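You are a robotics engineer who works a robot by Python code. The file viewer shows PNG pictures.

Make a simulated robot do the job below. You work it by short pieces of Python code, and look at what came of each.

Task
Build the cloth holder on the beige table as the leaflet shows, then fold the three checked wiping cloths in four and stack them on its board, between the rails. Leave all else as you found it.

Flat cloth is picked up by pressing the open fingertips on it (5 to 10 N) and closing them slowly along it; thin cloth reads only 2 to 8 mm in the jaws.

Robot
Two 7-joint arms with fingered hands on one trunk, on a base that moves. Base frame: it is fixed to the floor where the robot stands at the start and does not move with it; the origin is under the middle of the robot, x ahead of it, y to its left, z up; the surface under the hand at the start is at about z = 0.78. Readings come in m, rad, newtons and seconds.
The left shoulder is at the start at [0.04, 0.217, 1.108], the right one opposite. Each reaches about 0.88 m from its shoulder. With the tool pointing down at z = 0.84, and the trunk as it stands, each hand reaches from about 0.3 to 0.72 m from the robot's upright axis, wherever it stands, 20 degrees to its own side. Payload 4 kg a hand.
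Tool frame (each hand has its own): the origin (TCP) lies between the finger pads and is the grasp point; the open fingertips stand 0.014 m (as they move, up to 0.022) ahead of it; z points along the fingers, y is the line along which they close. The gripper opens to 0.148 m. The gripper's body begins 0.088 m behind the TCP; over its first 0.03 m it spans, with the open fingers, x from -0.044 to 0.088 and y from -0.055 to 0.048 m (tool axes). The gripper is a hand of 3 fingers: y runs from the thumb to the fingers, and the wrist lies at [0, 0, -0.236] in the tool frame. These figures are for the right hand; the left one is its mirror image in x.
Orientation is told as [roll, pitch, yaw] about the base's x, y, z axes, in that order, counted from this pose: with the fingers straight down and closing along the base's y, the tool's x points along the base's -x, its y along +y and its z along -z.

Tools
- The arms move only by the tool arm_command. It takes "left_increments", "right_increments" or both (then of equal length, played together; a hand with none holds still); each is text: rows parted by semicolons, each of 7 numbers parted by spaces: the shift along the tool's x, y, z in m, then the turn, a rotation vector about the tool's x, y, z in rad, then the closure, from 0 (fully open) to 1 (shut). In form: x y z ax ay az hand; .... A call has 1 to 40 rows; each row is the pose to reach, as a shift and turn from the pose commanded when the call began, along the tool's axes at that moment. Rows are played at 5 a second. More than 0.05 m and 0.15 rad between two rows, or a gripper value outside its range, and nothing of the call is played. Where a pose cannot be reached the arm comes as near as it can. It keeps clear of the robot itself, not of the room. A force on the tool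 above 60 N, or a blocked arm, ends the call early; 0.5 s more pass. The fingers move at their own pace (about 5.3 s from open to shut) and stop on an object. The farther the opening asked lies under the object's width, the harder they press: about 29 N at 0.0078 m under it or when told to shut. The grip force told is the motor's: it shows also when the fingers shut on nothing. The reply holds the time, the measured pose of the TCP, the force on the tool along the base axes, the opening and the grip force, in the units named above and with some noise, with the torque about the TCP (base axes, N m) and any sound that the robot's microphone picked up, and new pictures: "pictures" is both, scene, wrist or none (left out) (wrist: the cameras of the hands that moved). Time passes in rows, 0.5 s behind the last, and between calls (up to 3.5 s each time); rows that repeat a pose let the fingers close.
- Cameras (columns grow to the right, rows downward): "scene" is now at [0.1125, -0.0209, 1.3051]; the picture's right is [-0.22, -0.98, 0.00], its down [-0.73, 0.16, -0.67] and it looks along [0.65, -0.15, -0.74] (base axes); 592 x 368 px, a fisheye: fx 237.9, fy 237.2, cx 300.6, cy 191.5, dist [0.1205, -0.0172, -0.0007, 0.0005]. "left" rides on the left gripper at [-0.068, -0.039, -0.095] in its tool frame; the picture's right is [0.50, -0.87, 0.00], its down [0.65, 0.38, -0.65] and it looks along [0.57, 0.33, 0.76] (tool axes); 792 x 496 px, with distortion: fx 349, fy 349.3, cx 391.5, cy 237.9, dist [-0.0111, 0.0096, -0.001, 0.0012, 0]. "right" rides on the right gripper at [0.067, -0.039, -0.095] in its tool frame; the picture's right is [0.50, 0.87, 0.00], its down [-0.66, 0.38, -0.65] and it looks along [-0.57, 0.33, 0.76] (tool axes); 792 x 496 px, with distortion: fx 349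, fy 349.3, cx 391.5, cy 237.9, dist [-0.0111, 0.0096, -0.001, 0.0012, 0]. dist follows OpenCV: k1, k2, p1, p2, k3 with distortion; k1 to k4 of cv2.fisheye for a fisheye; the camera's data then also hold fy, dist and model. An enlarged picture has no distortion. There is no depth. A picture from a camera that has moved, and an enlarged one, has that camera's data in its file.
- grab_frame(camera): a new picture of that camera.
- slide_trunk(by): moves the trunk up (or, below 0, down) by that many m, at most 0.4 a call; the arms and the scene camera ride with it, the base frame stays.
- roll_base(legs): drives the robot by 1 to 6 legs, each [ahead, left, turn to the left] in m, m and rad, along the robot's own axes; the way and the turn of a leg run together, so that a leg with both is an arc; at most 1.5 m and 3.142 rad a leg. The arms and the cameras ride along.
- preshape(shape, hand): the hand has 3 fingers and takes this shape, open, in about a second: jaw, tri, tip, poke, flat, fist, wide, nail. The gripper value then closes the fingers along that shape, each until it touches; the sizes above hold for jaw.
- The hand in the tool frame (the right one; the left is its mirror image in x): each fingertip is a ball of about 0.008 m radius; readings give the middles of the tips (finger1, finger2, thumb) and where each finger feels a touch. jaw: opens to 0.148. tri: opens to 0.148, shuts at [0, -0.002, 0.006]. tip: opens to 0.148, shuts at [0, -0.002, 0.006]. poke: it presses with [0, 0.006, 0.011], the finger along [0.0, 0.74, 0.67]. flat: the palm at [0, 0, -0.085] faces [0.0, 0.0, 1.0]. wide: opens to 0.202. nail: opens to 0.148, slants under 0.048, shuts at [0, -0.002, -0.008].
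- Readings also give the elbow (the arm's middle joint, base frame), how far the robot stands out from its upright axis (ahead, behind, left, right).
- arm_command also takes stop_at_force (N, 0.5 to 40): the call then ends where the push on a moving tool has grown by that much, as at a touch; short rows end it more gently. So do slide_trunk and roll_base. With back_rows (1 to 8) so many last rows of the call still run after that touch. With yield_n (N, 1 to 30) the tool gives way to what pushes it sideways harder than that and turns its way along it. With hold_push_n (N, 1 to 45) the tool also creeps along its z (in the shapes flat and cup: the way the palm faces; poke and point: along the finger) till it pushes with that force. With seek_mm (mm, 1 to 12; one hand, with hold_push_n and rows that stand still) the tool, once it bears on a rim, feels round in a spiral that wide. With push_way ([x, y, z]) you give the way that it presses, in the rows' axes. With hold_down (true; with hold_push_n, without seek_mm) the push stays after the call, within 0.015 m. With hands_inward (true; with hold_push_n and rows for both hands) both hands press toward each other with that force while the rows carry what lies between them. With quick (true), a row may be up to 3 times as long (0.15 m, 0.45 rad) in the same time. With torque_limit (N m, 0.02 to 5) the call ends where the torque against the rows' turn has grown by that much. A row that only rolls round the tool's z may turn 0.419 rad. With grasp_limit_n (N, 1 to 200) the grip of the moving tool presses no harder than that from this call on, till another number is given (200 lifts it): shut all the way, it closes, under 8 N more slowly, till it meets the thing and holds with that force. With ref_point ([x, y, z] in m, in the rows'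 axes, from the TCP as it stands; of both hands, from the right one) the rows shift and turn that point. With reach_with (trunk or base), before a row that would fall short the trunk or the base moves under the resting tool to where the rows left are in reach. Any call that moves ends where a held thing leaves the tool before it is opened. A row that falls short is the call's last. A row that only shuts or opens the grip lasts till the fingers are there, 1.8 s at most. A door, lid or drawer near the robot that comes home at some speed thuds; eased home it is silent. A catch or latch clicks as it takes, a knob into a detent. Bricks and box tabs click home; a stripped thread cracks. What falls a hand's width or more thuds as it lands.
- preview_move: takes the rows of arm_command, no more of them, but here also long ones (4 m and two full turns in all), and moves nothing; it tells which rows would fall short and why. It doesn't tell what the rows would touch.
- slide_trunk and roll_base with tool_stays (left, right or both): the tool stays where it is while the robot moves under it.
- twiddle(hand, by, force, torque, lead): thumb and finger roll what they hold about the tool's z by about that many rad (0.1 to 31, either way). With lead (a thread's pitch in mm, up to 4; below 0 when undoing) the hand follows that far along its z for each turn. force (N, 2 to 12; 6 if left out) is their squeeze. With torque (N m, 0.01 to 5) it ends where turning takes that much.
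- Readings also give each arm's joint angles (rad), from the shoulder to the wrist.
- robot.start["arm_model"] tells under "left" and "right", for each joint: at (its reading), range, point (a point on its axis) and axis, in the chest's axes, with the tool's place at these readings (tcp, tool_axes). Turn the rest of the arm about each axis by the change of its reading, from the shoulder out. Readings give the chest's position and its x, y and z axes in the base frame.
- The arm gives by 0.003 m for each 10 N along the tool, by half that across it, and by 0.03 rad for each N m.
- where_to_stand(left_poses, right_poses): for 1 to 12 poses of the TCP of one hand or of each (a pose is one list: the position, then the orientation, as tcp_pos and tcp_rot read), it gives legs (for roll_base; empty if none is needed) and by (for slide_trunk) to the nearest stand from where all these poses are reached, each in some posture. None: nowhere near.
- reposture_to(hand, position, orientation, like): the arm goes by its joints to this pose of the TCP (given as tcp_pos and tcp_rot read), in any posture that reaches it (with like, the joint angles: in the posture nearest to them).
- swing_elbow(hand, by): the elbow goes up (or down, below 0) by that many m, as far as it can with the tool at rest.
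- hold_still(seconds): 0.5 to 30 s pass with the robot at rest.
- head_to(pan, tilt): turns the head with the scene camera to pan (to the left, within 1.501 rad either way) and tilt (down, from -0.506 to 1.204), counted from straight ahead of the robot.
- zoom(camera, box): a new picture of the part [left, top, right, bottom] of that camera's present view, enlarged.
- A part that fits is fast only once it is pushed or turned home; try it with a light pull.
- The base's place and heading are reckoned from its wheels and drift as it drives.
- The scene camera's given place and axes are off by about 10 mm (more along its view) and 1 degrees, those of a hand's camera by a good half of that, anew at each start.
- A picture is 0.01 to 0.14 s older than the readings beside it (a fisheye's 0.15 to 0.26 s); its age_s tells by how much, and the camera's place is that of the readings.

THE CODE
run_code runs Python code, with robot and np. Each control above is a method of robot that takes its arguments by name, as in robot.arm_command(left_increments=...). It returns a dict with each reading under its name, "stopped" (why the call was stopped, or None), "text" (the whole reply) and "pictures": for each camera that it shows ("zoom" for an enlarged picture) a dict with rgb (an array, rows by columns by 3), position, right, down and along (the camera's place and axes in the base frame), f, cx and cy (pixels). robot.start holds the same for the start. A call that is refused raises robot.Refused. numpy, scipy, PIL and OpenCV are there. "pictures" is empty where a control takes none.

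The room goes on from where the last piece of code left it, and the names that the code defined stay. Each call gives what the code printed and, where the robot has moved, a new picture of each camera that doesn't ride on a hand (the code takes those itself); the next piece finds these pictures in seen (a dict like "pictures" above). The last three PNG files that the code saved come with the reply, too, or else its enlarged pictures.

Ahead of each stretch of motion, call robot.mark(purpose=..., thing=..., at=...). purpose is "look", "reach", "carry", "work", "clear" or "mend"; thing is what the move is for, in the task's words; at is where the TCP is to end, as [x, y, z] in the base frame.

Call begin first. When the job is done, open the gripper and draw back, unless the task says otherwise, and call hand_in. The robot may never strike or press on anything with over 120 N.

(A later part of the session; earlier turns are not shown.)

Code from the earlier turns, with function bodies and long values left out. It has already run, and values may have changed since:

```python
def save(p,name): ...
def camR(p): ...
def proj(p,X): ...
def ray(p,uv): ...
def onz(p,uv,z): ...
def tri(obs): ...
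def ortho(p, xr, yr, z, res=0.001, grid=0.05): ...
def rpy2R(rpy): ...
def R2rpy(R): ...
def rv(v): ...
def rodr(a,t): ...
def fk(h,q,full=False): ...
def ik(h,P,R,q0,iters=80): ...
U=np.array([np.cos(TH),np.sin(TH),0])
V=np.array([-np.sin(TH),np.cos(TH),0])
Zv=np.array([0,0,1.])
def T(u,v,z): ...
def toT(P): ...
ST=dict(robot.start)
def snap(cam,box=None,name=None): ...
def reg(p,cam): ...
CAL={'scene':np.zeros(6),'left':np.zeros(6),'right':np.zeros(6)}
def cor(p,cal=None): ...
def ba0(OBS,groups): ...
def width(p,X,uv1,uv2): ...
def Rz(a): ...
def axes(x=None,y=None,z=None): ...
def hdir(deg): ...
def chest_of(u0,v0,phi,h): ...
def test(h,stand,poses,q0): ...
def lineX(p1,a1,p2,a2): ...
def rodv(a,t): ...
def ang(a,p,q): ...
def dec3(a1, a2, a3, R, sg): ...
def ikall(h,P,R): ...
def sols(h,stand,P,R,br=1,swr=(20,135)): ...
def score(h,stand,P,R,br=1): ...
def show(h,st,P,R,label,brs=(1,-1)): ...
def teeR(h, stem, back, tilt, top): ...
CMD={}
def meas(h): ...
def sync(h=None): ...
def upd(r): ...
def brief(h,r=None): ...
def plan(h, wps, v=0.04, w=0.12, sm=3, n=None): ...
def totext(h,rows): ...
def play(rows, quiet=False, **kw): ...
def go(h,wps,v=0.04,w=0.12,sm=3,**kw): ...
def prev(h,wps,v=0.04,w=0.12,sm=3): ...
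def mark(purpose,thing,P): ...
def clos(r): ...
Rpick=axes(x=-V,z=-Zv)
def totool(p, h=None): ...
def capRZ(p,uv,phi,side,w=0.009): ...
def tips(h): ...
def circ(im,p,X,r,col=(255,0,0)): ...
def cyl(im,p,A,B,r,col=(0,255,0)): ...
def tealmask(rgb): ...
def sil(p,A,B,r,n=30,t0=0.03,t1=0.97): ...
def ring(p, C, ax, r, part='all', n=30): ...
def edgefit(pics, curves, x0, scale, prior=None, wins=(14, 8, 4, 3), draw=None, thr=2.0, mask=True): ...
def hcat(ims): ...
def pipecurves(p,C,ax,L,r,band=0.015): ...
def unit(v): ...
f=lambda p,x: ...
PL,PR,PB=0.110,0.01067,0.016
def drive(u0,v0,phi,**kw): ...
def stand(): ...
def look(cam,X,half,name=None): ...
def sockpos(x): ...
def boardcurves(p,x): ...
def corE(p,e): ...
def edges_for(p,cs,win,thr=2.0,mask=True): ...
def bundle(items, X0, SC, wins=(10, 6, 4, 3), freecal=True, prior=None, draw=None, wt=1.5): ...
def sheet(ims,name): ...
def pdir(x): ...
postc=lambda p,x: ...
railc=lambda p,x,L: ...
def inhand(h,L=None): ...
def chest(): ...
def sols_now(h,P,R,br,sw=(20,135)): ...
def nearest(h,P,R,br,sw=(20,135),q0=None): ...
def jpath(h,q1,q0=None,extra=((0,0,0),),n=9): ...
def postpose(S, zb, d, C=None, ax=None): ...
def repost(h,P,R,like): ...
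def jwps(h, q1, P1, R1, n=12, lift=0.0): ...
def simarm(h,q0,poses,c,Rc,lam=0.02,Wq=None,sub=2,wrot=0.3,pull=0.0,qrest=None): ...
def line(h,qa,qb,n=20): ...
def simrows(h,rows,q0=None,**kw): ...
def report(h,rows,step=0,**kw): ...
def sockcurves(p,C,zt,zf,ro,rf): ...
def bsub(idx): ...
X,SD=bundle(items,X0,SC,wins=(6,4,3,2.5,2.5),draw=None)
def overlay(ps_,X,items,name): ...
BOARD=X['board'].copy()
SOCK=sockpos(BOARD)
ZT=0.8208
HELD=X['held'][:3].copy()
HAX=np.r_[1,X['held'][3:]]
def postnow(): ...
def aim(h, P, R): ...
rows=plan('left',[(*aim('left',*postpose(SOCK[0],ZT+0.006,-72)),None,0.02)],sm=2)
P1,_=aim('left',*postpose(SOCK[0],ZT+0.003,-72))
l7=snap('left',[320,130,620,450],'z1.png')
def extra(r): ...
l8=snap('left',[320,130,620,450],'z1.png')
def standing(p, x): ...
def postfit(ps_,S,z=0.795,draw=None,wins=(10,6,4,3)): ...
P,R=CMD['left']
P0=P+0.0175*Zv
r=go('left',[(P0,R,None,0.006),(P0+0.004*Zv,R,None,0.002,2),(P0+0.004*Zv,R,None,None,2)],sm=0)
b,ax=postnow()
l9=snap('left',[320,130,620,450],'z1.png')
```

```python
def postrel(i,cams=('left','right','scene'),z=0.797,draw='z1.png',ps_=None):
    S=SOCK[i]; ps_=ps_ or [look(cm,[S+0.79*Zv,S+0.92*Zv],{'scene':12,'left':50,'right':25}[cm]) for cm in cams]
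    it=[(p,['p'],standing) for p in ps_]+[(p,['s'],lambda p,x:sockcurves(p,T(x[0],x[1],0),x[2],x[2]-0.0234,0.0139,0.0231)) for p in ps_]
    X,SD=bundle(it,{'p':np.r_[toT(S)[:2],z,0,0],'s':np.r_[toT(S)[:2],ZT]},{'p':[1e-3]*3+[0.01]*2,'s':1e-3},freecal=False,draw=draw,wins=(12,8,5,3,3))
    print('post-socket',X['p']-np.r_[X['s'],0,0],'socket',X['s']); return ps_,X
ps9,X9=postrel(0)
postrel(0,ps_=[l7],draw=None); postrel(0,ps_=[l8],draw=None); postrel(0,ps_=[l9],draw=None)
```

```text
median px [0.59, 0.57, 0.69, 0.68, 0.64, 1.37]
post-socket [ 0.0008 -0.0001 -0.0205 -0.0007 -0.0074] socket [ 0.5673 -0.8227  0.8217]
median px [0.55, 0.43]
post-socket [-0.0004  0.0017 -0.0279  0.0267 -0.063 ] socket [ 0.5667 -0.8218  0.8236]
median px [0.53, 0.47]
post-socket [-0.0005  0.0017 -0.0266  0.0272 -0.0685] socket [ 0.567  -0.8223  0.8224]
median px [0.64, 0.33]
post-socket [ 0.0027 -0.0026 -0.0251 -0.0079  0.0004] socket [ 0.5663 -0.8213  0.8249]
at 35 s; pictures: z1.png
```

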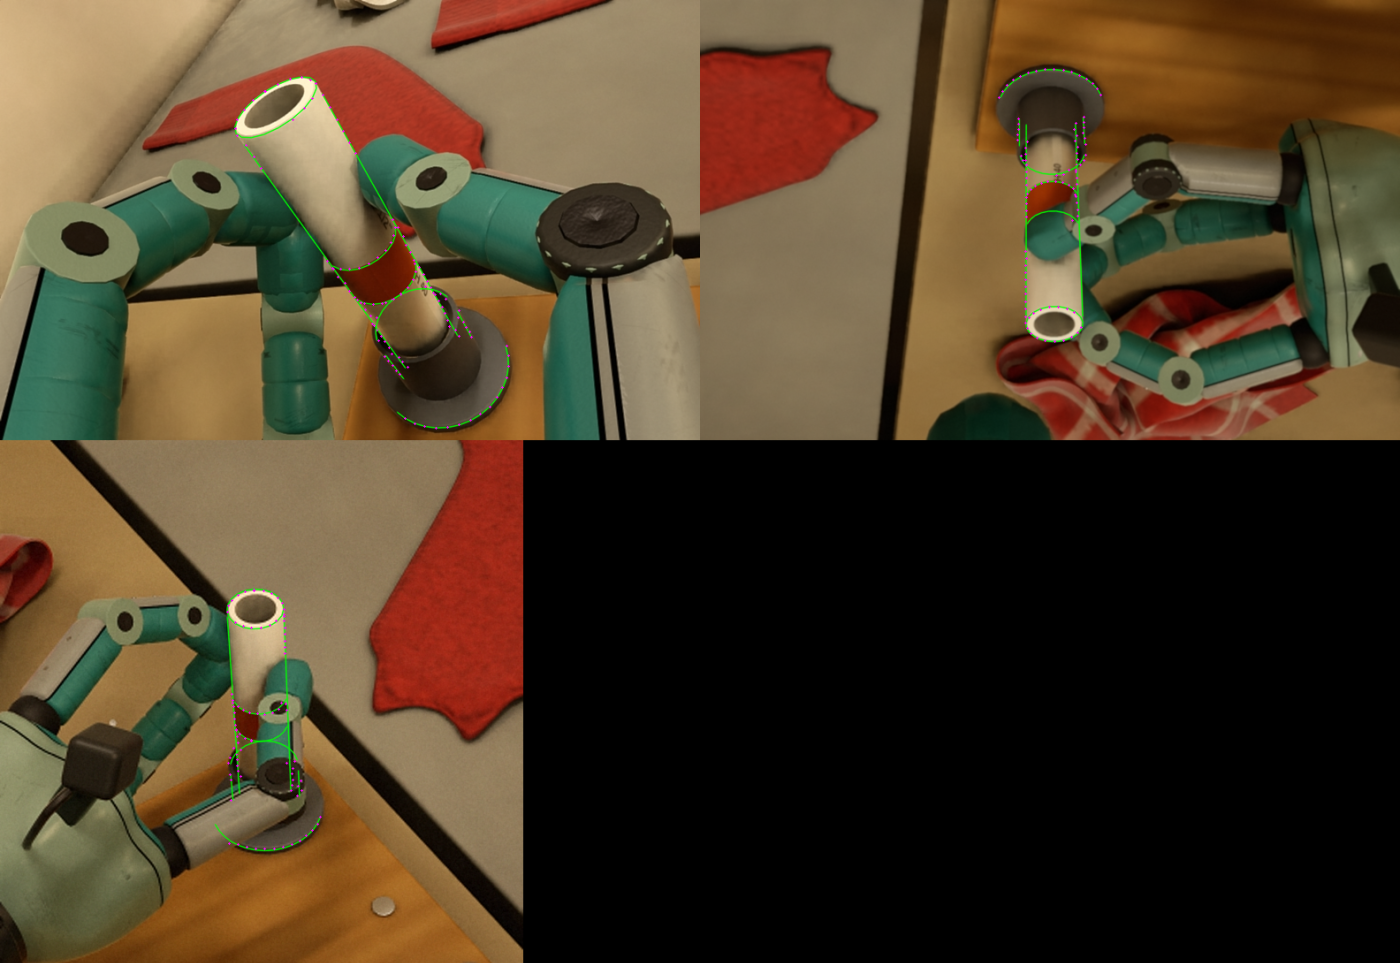

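```python
def heldfit(ps_,draw=None):
    global HELD,HAX
    X,SD=bundle([(p,['held'],inhand('left')) for p in ps_],{'held':np.r_[HELD,HAX[1:]]},{'held':[1e-3]*3+[0.01]*2},freecal=False,draw=draw,wins=(16,10,6,4,3))
    HELD=X['held'][:3].copy(); HAX=np.r_[1,X['held'][3:]]; print('held',X['held'],SD['held'])
print(HELD,HAX); heldfit([ps9[0]])
mark('mend','orange post',postpose(SOCK[0],0.796,-72)[0])
P,R=aim('left',*postpose(SOCK[0],ZT+0.008,-72))
r=go('left',[(P,R,None,0.012)],sm=1); b,ax=postnow(); print(toT(b)-toT(SOCK[0]),toT(ax)); F0=np.array(ST['left_wrist_force'])
P,R=aim('left',*postpose(SOCK[0],0.7965,-72))
Rc_=rv(0.025*np.cross(R[:,2],-Zv))@R   # leans against the wrist's give
print((Rc_@[0,0,1])[2])
r=go('left',[(P,R,None,0.005),(P-0.021*Zv,Rc_,None,0.003),(None,None,None,None,4)],sm=0,stop_at_force=38); b,ax=postnow(); print(toT(b)-toT(SOCK[0]),toT(ax)); extra(r); print(ST['left_fingertips'],ST['left_wrist_torque'])
Pseat,Rseat=P,R
ps10,X10=postrel(0,z=0.796)
```

```text
[ 0.0265 -0.0049  0.0032] [ 1.      0.0163 -0.0036]
median px [0.61]
held [ 0.0262 -0.0043  0.003   0.0082 -0.0659] [0.0006 0.0005 0.0006 0.0026 0.0055]
left t=36.1 uvz [ 0.5723 -0.8232  0.9096] F [ 3.9 -0.2  0.5] w 0.0294 gf 28.5 q [ 1.1   0.25 -1.91  1.19 -1.27 -0.72 -1.74] stopped: None
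[ 0.0002 -0.0003  0.8285] [-0.0209  0.0627 -0.9978]
-0.024997395914712336
  off by left 0.0083 0.014
left t=39.8 uvz [ 0.5714 -0.8241  0.8652] F [ 1.8  2.  15.9] w 0.029 gf 29.3 q [ 1.03  0.18 -1.95  0.99 -1.4  -0.77 -1.55] stopped: None
[-0.0009 -0.0002  0.7841] [-0.0236  0.073  -0.9971]
{'left_mean force': [1.04, 2.51, 17.21], 'right_mean force': [-0.03, 0.08, -0.29], 'stops so far': 1}
[[-0.0101, 0.008, 0.0013], [0.0006, 0.01, -0.0018], [-0.0011, -0.0207, 0.0041]] [-0.18, 0.09, -0.73]
median px [1.28, 1.55, 1.02, 0.36, 0.34, 1.1]
post-socket [ 0.0012 -0.002  -0.0267 -0.0183  0.0135] socket [ 0.5666 -0.8224  0.8232]
at 40 s; pictures: scene, z1.png
```

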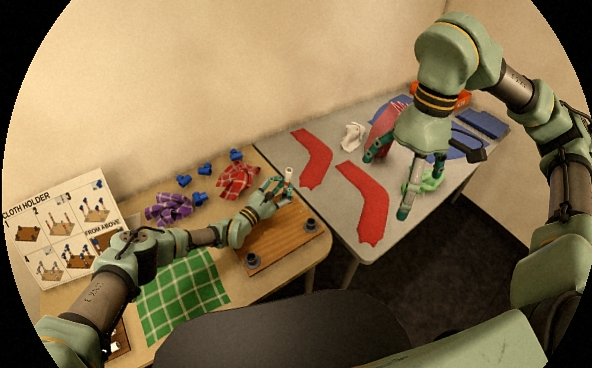

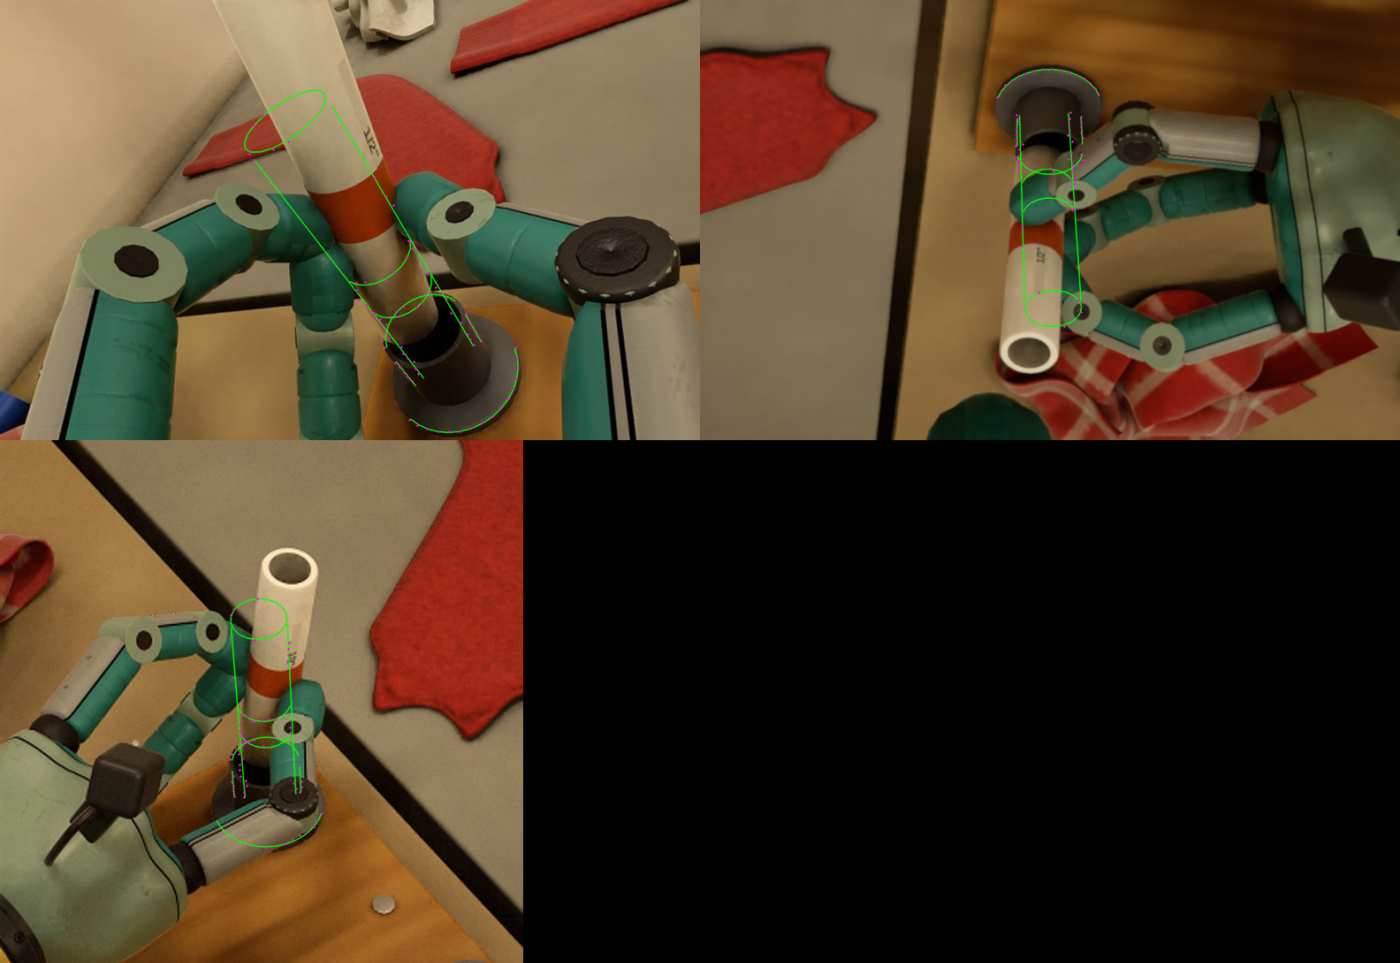

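```python
top,e1=tri([(cor(ps10[1]),(372,399)),(cor(ps10[2]),(328,145))]); mid,e2=tri([(cor(ps10[0]),(405,225)),(cor(ps10[1]),(380,270)),(cor(ps10[2]),(311,267))])
ax=unit(top-mid); bot=top-ax*PL; print(toT(top),toT(mid),toT(bot),e1,e2)
def standfit(ps_,i,x0,draw='z1.png',wins=(12,8,5,3,3)):
    S=SOCK[i]; it=[(p,['p'],standing) for p in ps_]+[(p,['s'],lambda p,x:sockcurves(p,T(x[0],x[1],0),x[2],x[2]-0.0234,0.0139,0.0231)) for p in ps_]
    X,SD=bundle(it,{'p':x0,'s':np.r_[toT(S)[:2],ZT]},{'p':[1e-3]*3+[0.01]*2,'s':1e-3},freecal=False,draw=draw,wins=wins,prior={'s':(np.r_[toT(S)[:2],ZT],[5e-4]*3)})
    print('post-socket',X['p']-np.r_[X['s'],0,0],'socket',X['s']); return X
X10=standfit(ps10,0,np.r_[toT(bot),toT(ax)[:2]/ax[2]])
def held_from(x):
    global HELD,HAX
    P,R=meas('left'); ax=unit(Zv+x[3]*U+x[4]*V); HELD=R.T@(T(*x[:3])+ax*PL/2-P); HAX=R.T@-ax; HAX/=HAX[0]; print('held',HELD,HAX)
held_from(X10['p']); print(toT(meas('left')[1].T))
```

```text
[ 0.5589 -0.8342  0.9323] [ 0.5652 -0.8296  0.8737] [ 0.5706 -0.8256  0.8232] [7.412881501264684e-05, 7.412881501267259e-05] [0.0014395573950379127, 0.0006282013896386532, 0.0013877953865211394]
median px [0.39, 0.31, 0.41, 0.47, 0.37, 1.19]
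post-socket [ 0.0058 -0.0029  0.0018 -0.1316 -0.0722] socket [ 0.5675 -0.8233  0.8211]
held [-0.0121 -0.0069  0.0041] [ 1.      0.1559 -0.0174]
[[-0.0113  0.0079 -0.9999]
 [ 0.9518  0.3067 -0.0083]
 [ 0.3066 -0.9518 -0.011 ]]
at 40 s; pictures: z1.png
```

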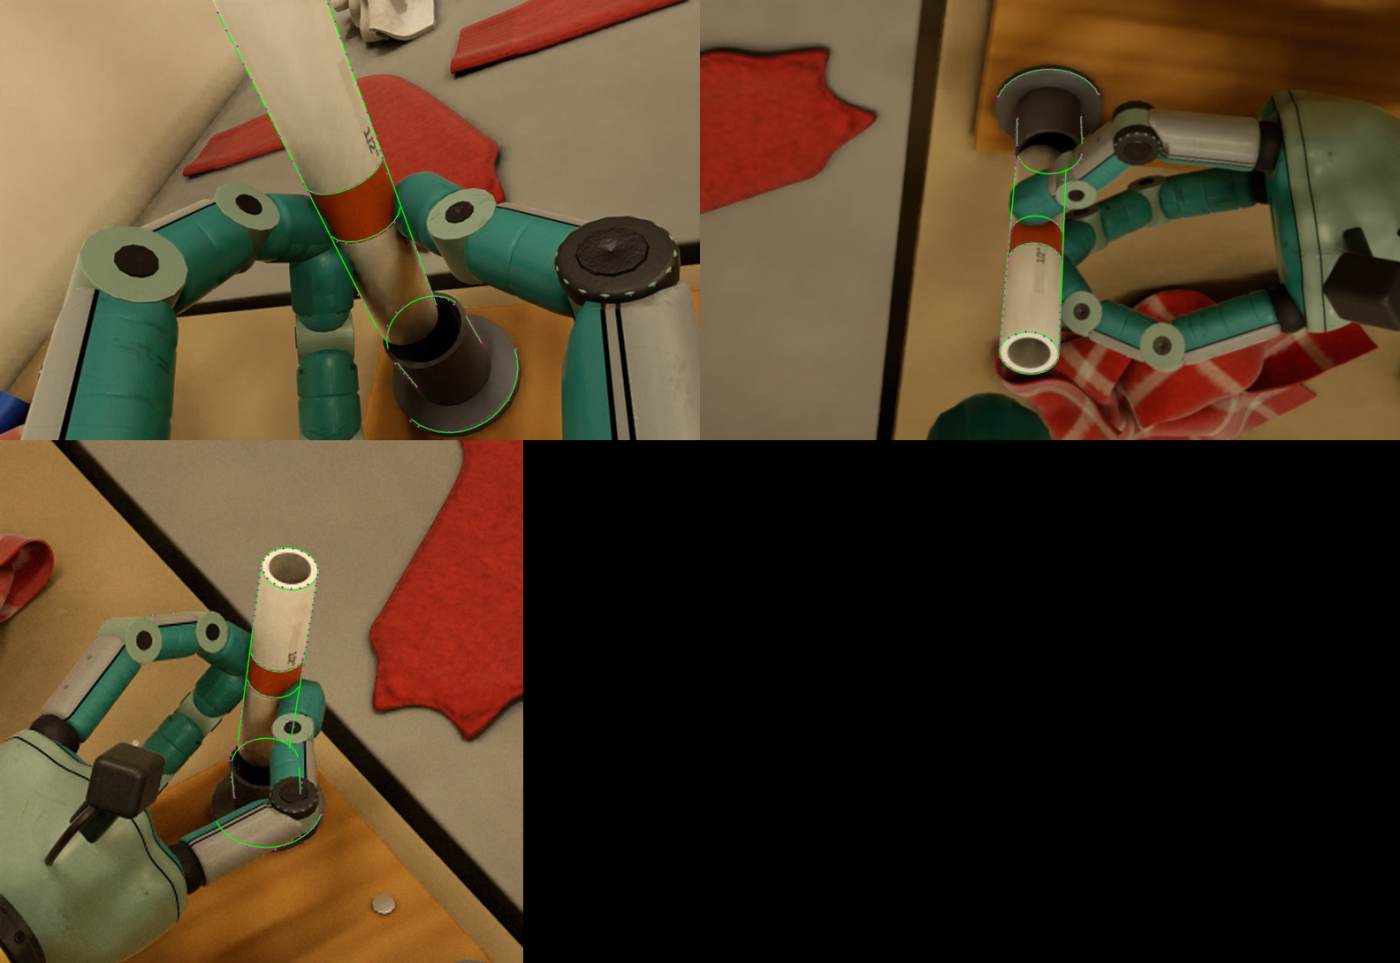

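```python
def align(a,b):
    a=unit(a); b=unit(b); c=np.cross(a,b); n=np.linalg.norm(c); return rv(c/max(n,1e-12)*np.arctan2(n,a@b))
def postpose(S,zb,d):
    ax=unit(HAX); R=axes(x=-Zv,z=hdir(d))@align(ax,[1,0,0]); return np.r_[S[:2],zb]-R@(HELD+ax*PL/2),R
P,R=postpose(SOCK[0],ZT+0.010,-72); Pm,Rm=meas('left')
r=go('left',[(Pm+0.008*Zv,Rm,None,0.008),(P,R,None,0.006)],sm=1,w=0.06); b,ax=postnow(); print(toT(b)-toT(SOCK[0]),toT(ax)); print(ST['left_fingertips'])
def views(S,z0=0.79,z1=0.95,cams=('left','right','scene')): return [look(cm,[S+z0*Zv,S+z1*Zv],{'scene':12,'left':50,'right':25}[cm]) for cm in cams]
def measure_post(i,draw='z1.png',wins=(24,16,10,6,4,3),z1=0.95):
    b,ax=postnow(); ps_=views(SOCK[i],z1=z1); X=standfit(ps_,i,np.r_[toT(b),toT(ax)[:2]/ax[2]],draw,wins); return ps_,X
ps11,X11=measure_post(0)
```

```text
left t=41.5 uvz [ 0.5704 -0.819   0.8733] F [ 3.8 -1.   0.1] w 0.029 gf 29.4 q [ 1.02  0.2  -1.92  1.04 -1.41 -0.78 -1.43] stopped: None
[-0.0006 -0.0004  0.8314] [ 0.001   0.0022 -1.    ]
[[-0.0088, 0.0092, 0.0012], [0.0009, 0.0094, -0.0024], [-0.0011, -0.0207, 0.0041]]
median px [0.75, 0.53, 0.63, 0.31, 0.44, 0.37]
post-socket [ 0.0002 -0.0022  0.0094 -0.0112  0.0208] socket [ 0.5676 -0.8233  0.8209]
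at 41 s; pictures: scene, z1.png
```

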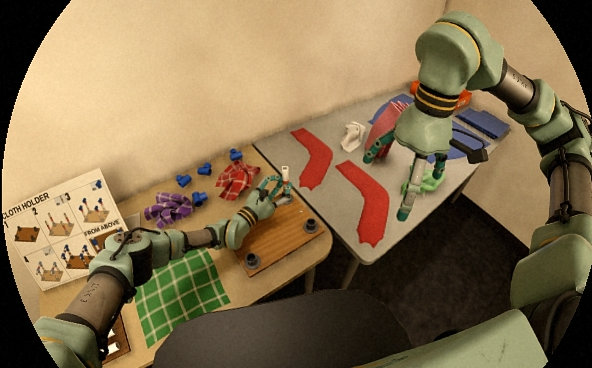

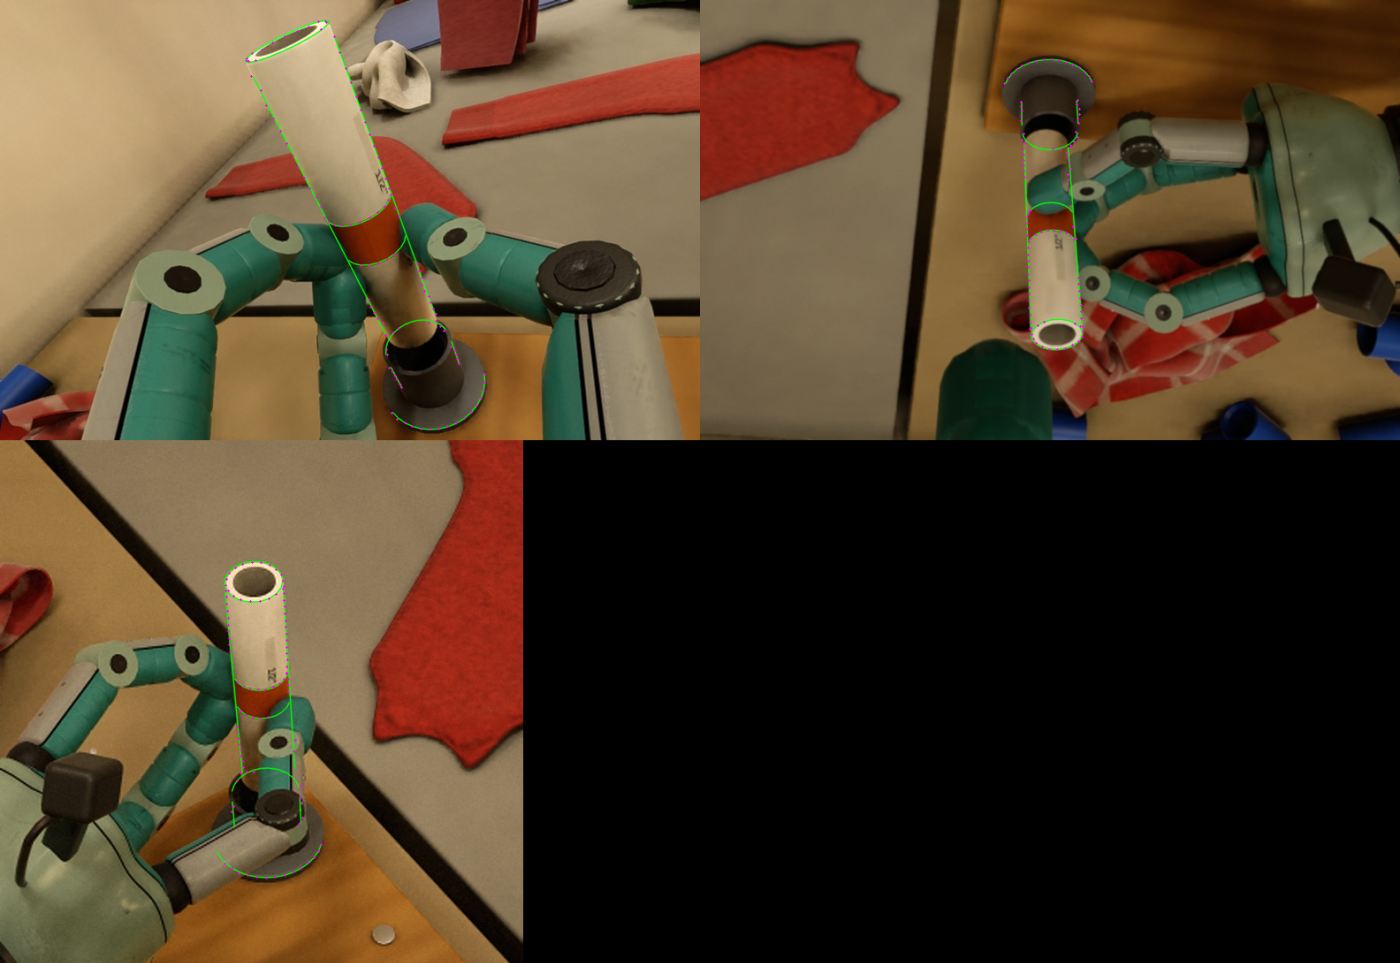

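```python
held_from(X11['p']); SK=T(*X11['s'][:2],0)
P1,R=aim('left',*postpose(SK,ZT+0.004,-72)); P2,_=aim('left',*postpose(SK,ZT-0.007,-72)); print(toT(P2))
r=go('left',[(P1,R,None,0.004,2),(P2,R,None,0.004)],sm=0,stop_at_force=5); b,ax=postnow(); print(toT(b)-toT(SK),toT(ax))
depth=ZT-b[2]; print(depth)
if depth>0.004:
    P,R=CMD['left']; r=play({'left':[(P,R,clos(0.028))]*3}); extra(r); print(ST['left_fingertips'])
    ps12=views(SOCK[0],z1=0.92); X12=standfit(ps12,0,np.r_[toT(SK)[:2],0.797,0,0],wins=(24,16,10,6,4,3))
```

```text
held [-0.0111 -0.0064  0.0043] [1.     0.1586 0.0079]
[ 0.5713 -0.8173  0.8563]
left t=43.0 uvz [ 0.571  -0.8171  0.8566] F [ 3.1 -0.2  0.8] w 0.029 gf 29.1 q [ 1.01  0.19 -1.93  0.98 -1.44 -0.78 -1.38] stopped: None
[0.0004 0.0006 0.8135] [ 0.0011 -0.0015 -1.    ]
0.007294000371994569
left t=44.7 uvz [ 0.5712 -0.8169  0.8569] F [4.1 0.1 2. ] w 0.0393 gf 0.1 q [ 1.01  0.19 -1.93  0.98 -1.44 -0.78 -1.38] stopped: None
{'left_mean force': [3.5, 0.47, 1.2], 'right_mean force': [-0.31, 0.11, -0.28], 'stops so far': 1}
[[-0.0221, 0.0145, 0.0047], [0.0218, 0.0151, 0.0051], [0.0005, -0.0273, 0.0063]]
median px [0.57, 0.42, 0.51, 0.38, 0.33, 1.32]
post-socket [ 0.0004 -0.0006 -0.0252 -0.0202 -0.0089] socket [ 0.5676 -0.8234  0.821 ]
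at 45 s; pictures: scene, z1.png
```

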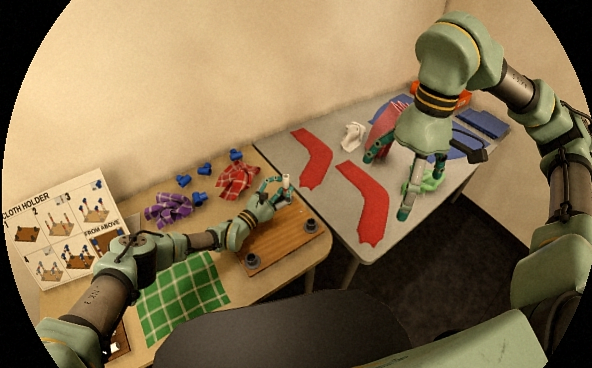

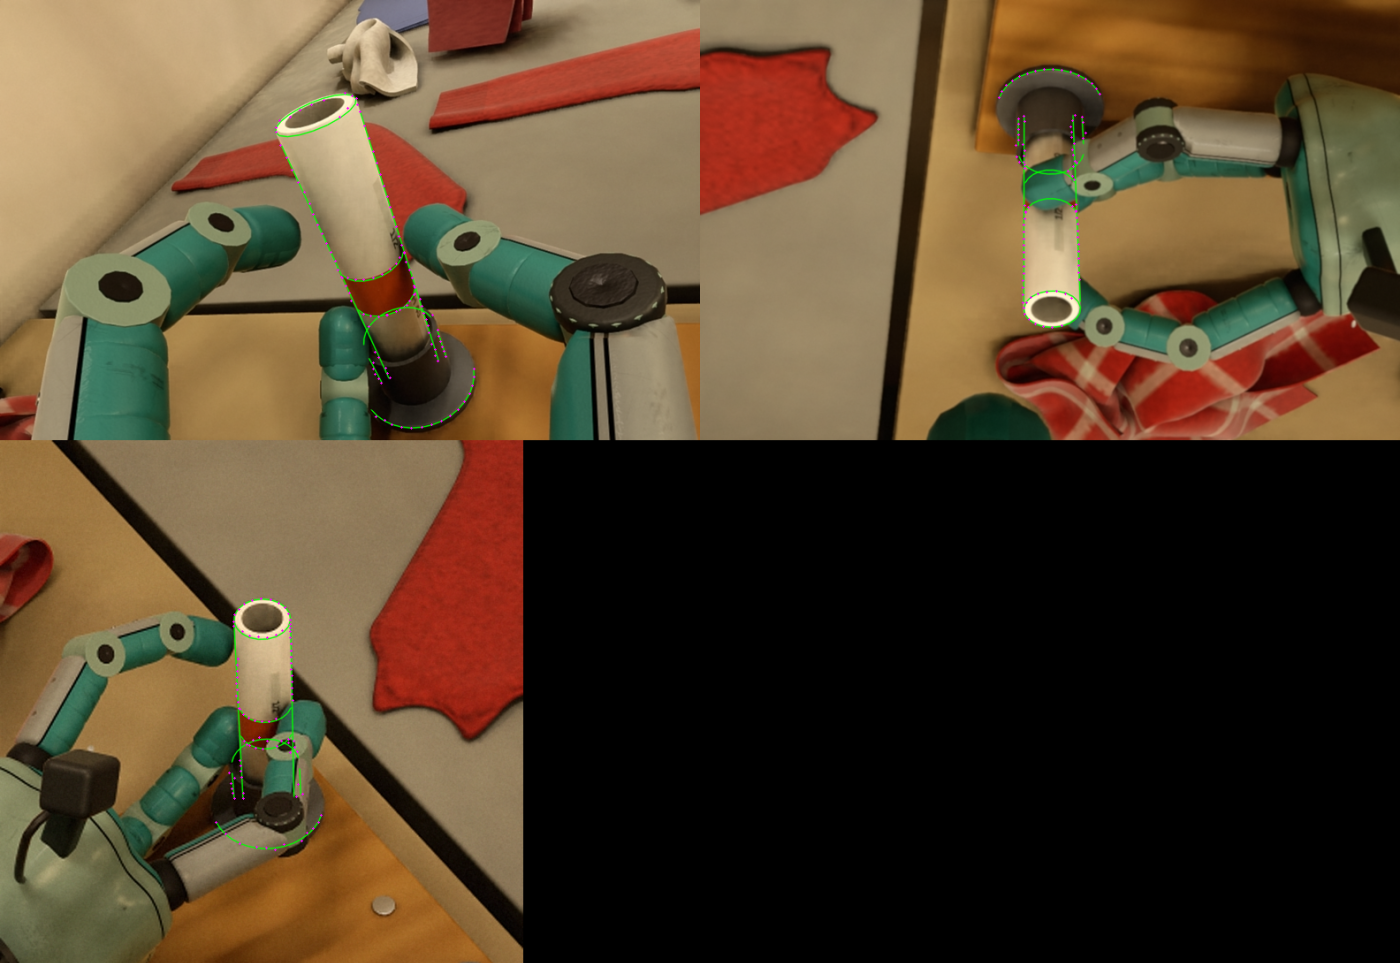

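```python
HELD=np.array([0.028,-0.0055,0.003]); HAX=np.array([1.,0,0]); SOCK[0]=SK
P,R=postpose(SK,0.796,-72)
r=go('left',[(P,R,clos(0.028),0.012)],sm=1)
r=play({'left':[(P,R,clos(0.018))]*2}); print(ST['left_fingertips'],ST['left_touch'],ST.get('left_mean force'))
Fz0=ST['left_mean force'][2]; z0=meas('left')[0][2]
mark('work','orange post',P)
r=go('left',[(P-0.014*Zv,rv(0.02*np.cross(R[:,2],Zv))@R,None,0.003),(None,None,None,None,2)],sm=0,stop_at_force=30); extra(r); print(ST['left_fingertips'],meas('left')[0][2]-z0, meas('left')[1][2,2])
ps13=views(SOCK[0],z1=0.92); X13=standfit(ps13,0,np.r_[toT(SK)[:2],0.796,0,0]); held_from(X13['p'])
```

```text
left t=46.0 uvz [ 0.5723 -0.8187  0.8792] F [ 4.1 -0.4  0.3] w 0.0406 gf 0.1 q [ 1.04  0.22 -1.92  1.08 -1.38 -0.75 -1.63] stopped: None
left t=47.9 uvz [ 0.5721 -0.8195  0.8794] F [ 5.4 -1.8  2.6] w 0.0257 gf 24.0 q [ 1.04  0.22 -1.91  1.08 -1.38 -0.75 -1.63] stopped: None
[[-0.0059, 0.008, -0.0003], [0.0049, 0.0081, -0.0004], [-0.0002, -0.022, 0.0047]] [[-0.0027, 0.0049, -0.0001], [0.0028, 0.0048, 0.0017], [-0.0002, -0.018, 0.0027]] [4.55, -0.15, 0.88]
  off by left 0.0106 0.019
left t=49.8 uvz [ 0.5732 -0.8214  0.8752] F [ 4.7 -2.5 19.2] w 0.0251 gf 19.7 q [ 1.02  0.18 -1.92  0.98 -1.44 -0.81 -1.52] stopped: None
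{'left_mean force': [5.14, -0.91, 19.8], 'right_mean force': [-0.35, 0.04, -0.24], 'stops so far': 1}
[[-0.0089, 0.0085, 0.0009], [0.0016, 0.0079, -0.0012], [0.0001, -0.0224, 0.0058]] -0.0041999999999999815 0.03871774437826858
median px [0.61, 0.58, 0.59, 0.66, 0.51, 0.44]
post-socket [ 0.0002  0.     -0.025  -0.021   0.0108] socket [ 0.5676 -0.8231  0.821 ]
held [ 0.0241 -0.0066 -0.0019] [ 1.      0.0189 -0.022 ]
at 50 s; pictures: scene, z1.png
```

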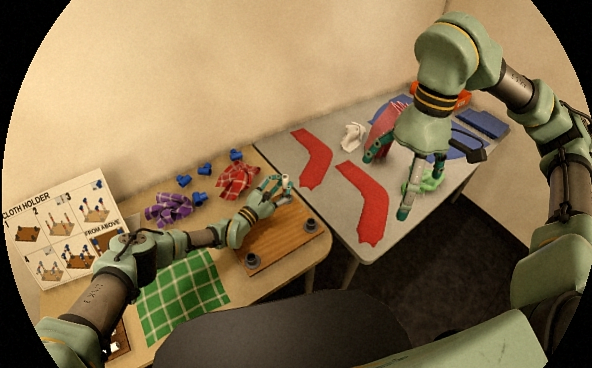

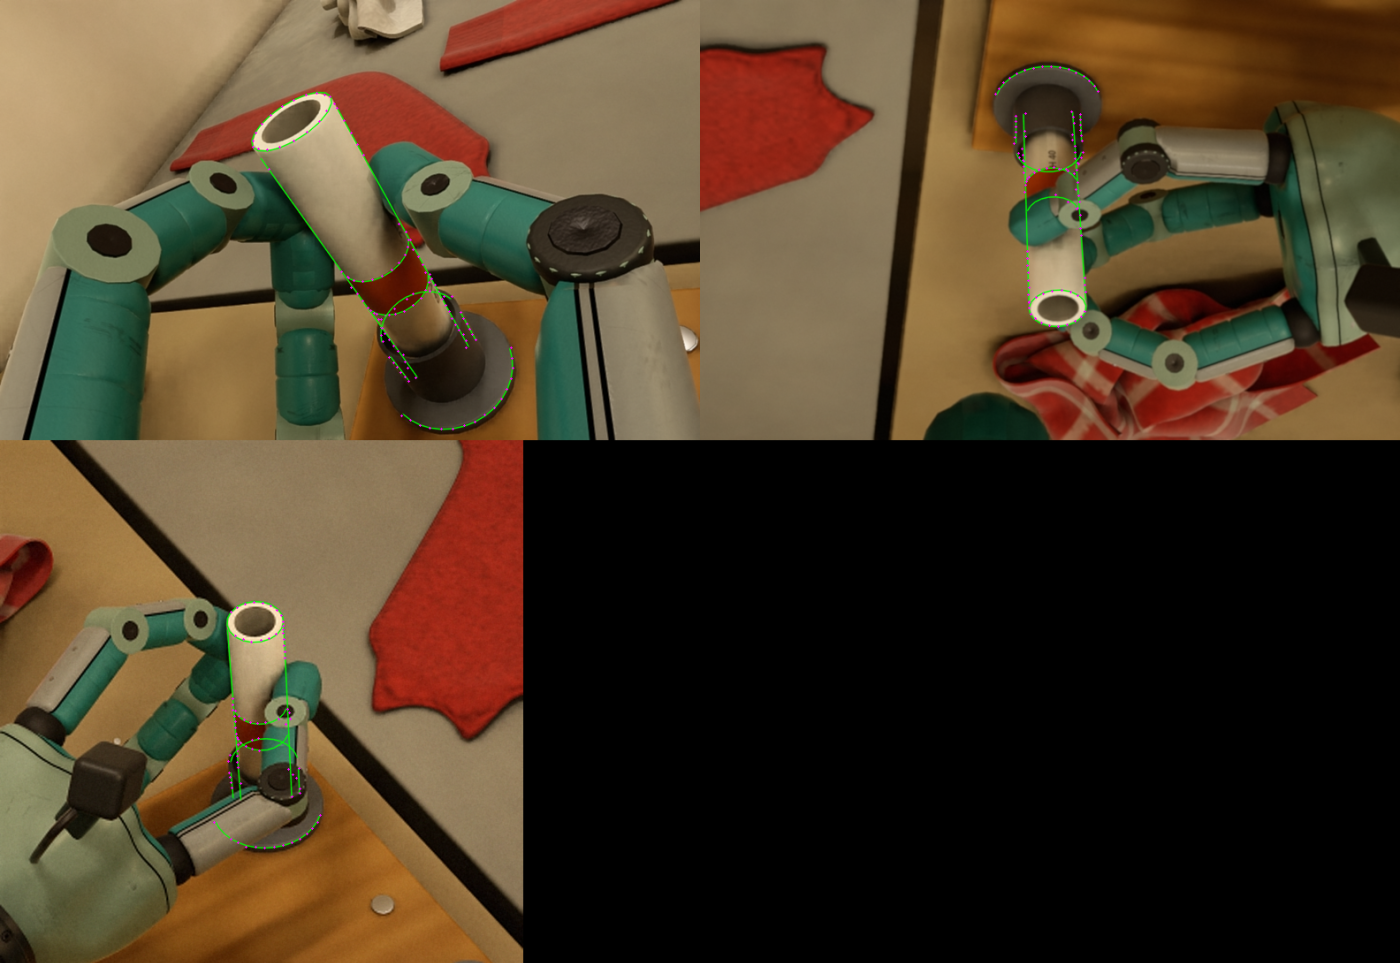

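```python
Pm,Rm=meas('left'); Rn=rv(-0.012*np.cross(Rm[:,2],Zv))@Rm
Pc=CMD['left'][0].copy()
for dz in (0.0008,0.0025,0.0042):
    Pt=np.r_[Pc[:2],Pm[2]+dz]
    r=go('left',[(Pt,Rn,None,0.005,1),(None,None,None,None,2)],sm=0,quiet=True); print(dz,'z',round(meas('left')[0][2],4),'F',toT(ST['left_mean force']),'tips',ST['left_fingertips'],r['stopped'])
    if ST['left_mean force'][2]<-2.5: break
ps14=views(SOCK[0],z1=0.92); X14=standfit(ps14,0,X13['p']); extra(r)
```

```text
0.0008 z 0.8769 F [ 5.0774 -2.3324  4.93  ] tips [[-0.0082, 0.008, 0.0012], [0.003, 0.0085, 0.0007], [0.0001, -0.0224, 0.0058]] None
0.0025 z 0.8771 F [ 5.0541 -2.2552  2.3   ] tips [[-0.0082, 0.008, 0.0012], [0.003, 0.0085, 0.0007], [0.0001, -0.0224, 0.0058]] None
0.0042 z 0.8791 F [ 4.5896 -1.9539  0.73  ] tips [[-0.0082, 0.008, 0.0012], [0.003, 0.0085, 0.0007], [0.0001, -0.0224, 0.0058]] None
median px [0.67, 0.41, 0.67, 0.81, 0.37, 0.45]
post-socket [ 0.0005 -0.0005 -0.0231 -0.0335  0.044 ] socket [ 0.5676 -0.8231  0.8211]
{'left_mean force': [4.91, -0.88, 0.73], 'right_mean force': [-0.12, 0.17, -0.27], 'stops so far': 1}
at 53 s; pictures: scene, z1.png
```

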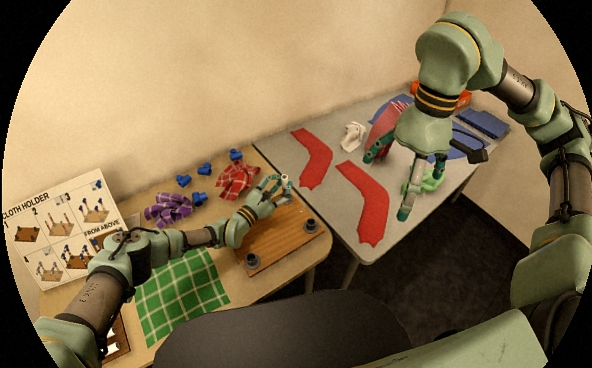

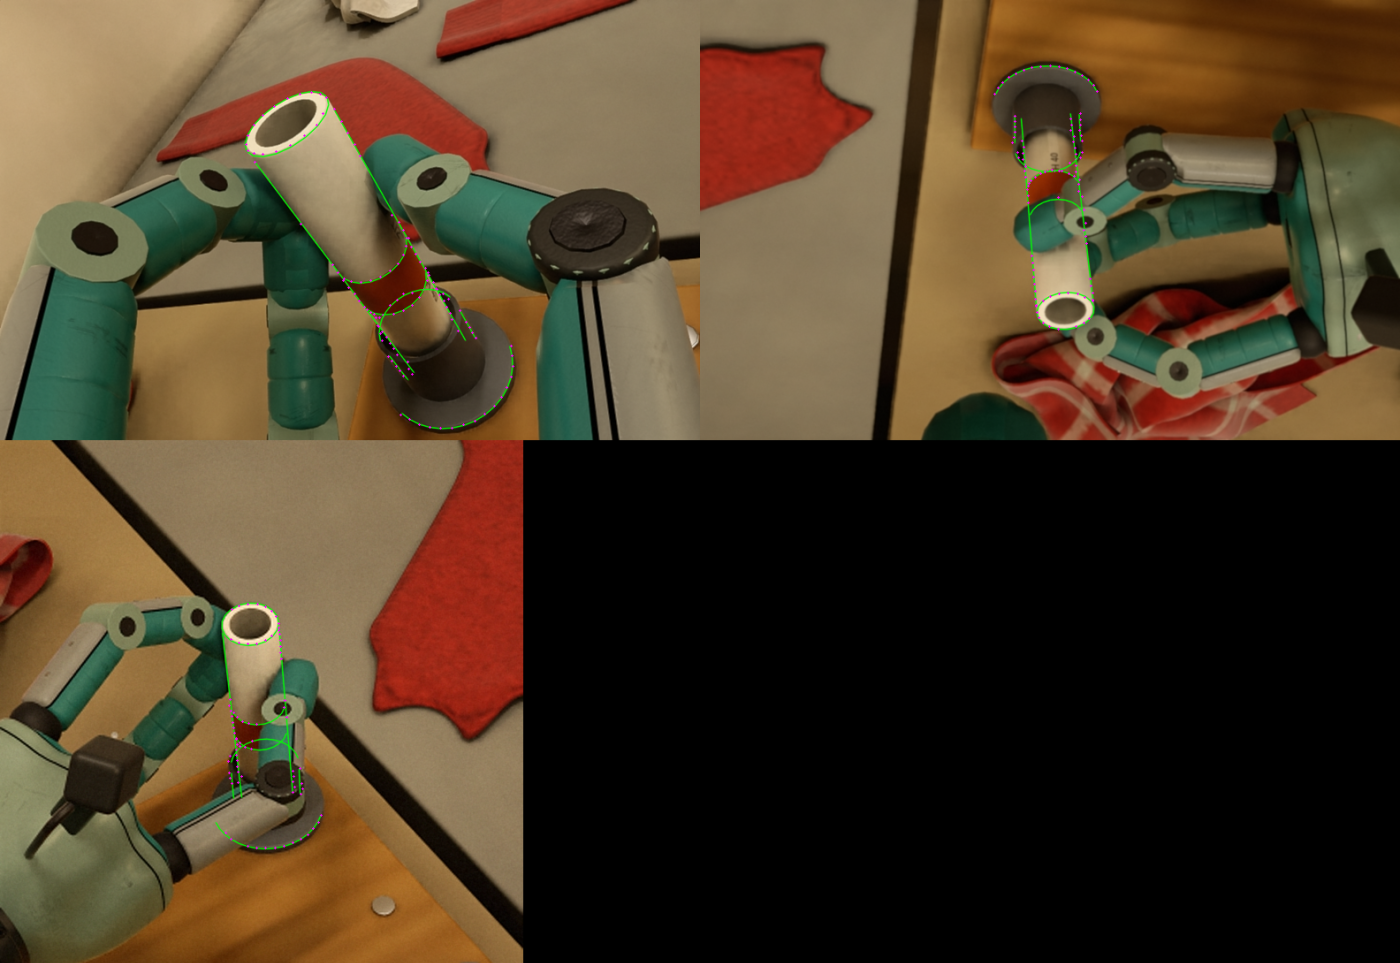

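```python
P,R=postpose(SK,0.796,-72); P,R=meas('left')[0]*[0,0,1]+CMD['left'][0]*[1,1,0]+0.0015*hdir(-72),CMD['left'][1]
r=go('left',[(P-0.008*Zv,R,None,0.003)],sm=0,stop_at_force=10)
mark('clear','orange post',P-0.05*R[:,2]+0.06*Zv)
Pm=meas('left')[0]; Pn=np.r_[CMD['left'][0][:2],Pm[2]+0.001]
r=play({'left':[(Pn,R,clos(0.034))]*2})
ps15=views(SOCK[0],z1=0.92); X15=standfit(ps15,0,X13['p'])
def swing(h,pre,P1,R1,br,post=(),lift=0.0,g=None,sw=(40,135),w=0.13,v=0.045,verbose=False,clear=None):
    # waypoints pre, then a joint-like swing to (P1,R1), then post; the elbow that the arm will take is found by simulation
    q0=np.array(ST[h+'_joint angles']); keep=(CMD[h],ST[h+'_joint angles']); best=None
    if pre: qa=simrows(h,plan(h,pre,v,w))[-1][0]; Pa,Ra=plan(h,pre,v,w)[-1][:2]
    else: qa=q0; Pa,Ra=CMD[h]
    Q,E,s,M=sols_now(h,P1,R1,br,sw)
    for i in range(len(Q)):
        if abs(Q[i]-qa).max()>4.6: continue
        CMD[h]=(Pa,Ra); ST[h+'_joint angles']=qa; wp=jwps(h,Q[i],P1,R1,lift=lift); CMD[h],ST[h+'_joint angles']=keep
        if g is not None: wp[-1]=(wp[-1][0],wp[-1][1],g)
        rows=plan(h,list(pre)+wp+list(post),v,w); rp=report(h,rows)
        cost=rp['dq']*3+len(rows)*0.02-min(rp['margin'],0.4)*3+rp['err']*100+(np.sign(rp['q'][5])!=br)*5+max(0,0.97-rp['elbz'])*20
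        if clear: cost+=clear(rows)
        if verbose: print(s[i].round(),np.round(Q[i],2),round(cost,2),rp)
        if best is None or cost<best[0]: best=(cost,rows,rp)
    print(best[2]); return best[1]
P,R=CMD['left']
pre=[(P-0.045*R[:,2]+0.01*Zv,R,None,0.025),(P-0.07*R[:,2]+0.10*Zv,R,None)]
Ph=T(0.527,-0.1256+0.027,0.86)
rows=swing('left',pre,Ph+0.07*Zv,Rpick,1,post=[(Ph,Rpick,clos(0.033),0.03)],lift=0.03); report('left',rows,3)
```

```text
off by left 0.0052 0.005
left t=54.4 uvz [ 0.5729 -0.8205  0.8763] F [ 3.9 -1.2  8.2] w 0.0248 gf 18.3 q [ 1.02  0.2  -1.91  1.01 -1.43 -0.8  -1.55] stopped: None
left t=56.1 uvz [ 0.5724 -0.8202  0.8776] F [ 4.3 -0.4  0.5] w 0.0512 gf 0.1 q [ 1.02  0.2  -1.91  1.03 -1.42 -0.78 -1.57] stopped: None
median px [0.78, 0.32, 0.52, 0.59, 0.33, 0.92]
post-socket [ 0.0002 -0.0005 -0.0252  0.0019  0.0002] socket [ 0.5676 -0.8231  0.821 ]
{'n': 34, 'q': array([ 1.49,  1.56, -1.98,  1.74, -2.02,  1.29,  0.24]), 'margin': 0.49, 'j': 3, 'err': 0.0019, 'elbz': 1.046, 'elb': array([0.3 , 0.02, 1.23]), 'dq': 0.16, 'tcpz': 0.85}
0 [ 1.02  0.21 -1.91  1.04 -1.42 -0.78 -1.58] tcp [ 0.572 -0.819  0.878] el [ 0.44 -0.38  1.05]
3 [ 1.06  0.41 -1.87  1.4  -1.27 -0.75 -1.85] tcp [ 0.556 -0.77   0.916] el [ 0.46 -0.31  1.07]
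6 [ 1.12  0.59 -1.83  1.67 -1.05 -0.65 -1.93] tcp [ 0.562 -0.724  0.958] el [ 0.47 -0.25  1.1 ]
9 [ 1.08  0.74 -1.78  1.72 -1.07 -0.51 -1.65] tcp [ 0.58  -0.658  0.926] el [ 0.45 -0.2   1.1 ]
12 [ 1.02  0.91 -1.73  1.76 -1.1  -0.34 -1.37] tcp [ 0.59  -0.577  0.894] el [ 0.43 -0.14  1.11]
15 [ 0.94  1.1  -1.64  1.8  -1.11 -0.11 -1.15] tcp [ 0.59  -0.484  0.868] el [ 0.4  -0.08  1.13]
18 [ 1.03  1.28 -1.74  1.82 -1.02  0.09 -1.  ] tcp [ 0.58  -0.385  0.852] el [ 0.37 -0.04  1.17]
21 [ 1.35  1.43 -2.05  1.82 -1.26  0.34 -0.58] tcp [ 0.564 -0.287  0.851] el [ 0.34 -0.01  1.21]
24 [ 1.5   1.57 -2.05  1.82 -1.6   0.77 -0.24] tcp [ 0.547 -0.201  0.868] el [0.3  0.02 1.23]
27 [ 1.57  1.64 -1.93  1.82 -1.89  1.25 -0.02] tcp [ 0.533 -0.133  0.9  ] el [0.28 0.03 1.23]
30 [ 1.56  1.61 -1.89  1.79 -2.07  1.48  0.16] tcp [ 0.527 -0.099  0.904] el [0.29 0.02 1.23]
33 [ 1.49  1.56 -1.98  1.74 -2.02  1.29  0.24] tcp [ 0.527 -0.099  0.86 ] el [0.3  0.02 1.23]
33 [ 1.49  1.56 -1.98  1.74 -2.02  1.29  0.24] tcp [ 0.527 -0.099  0.86 ] el [0.3  0.02 1.23]
at 56 s; pictures: scene, z1.png
```

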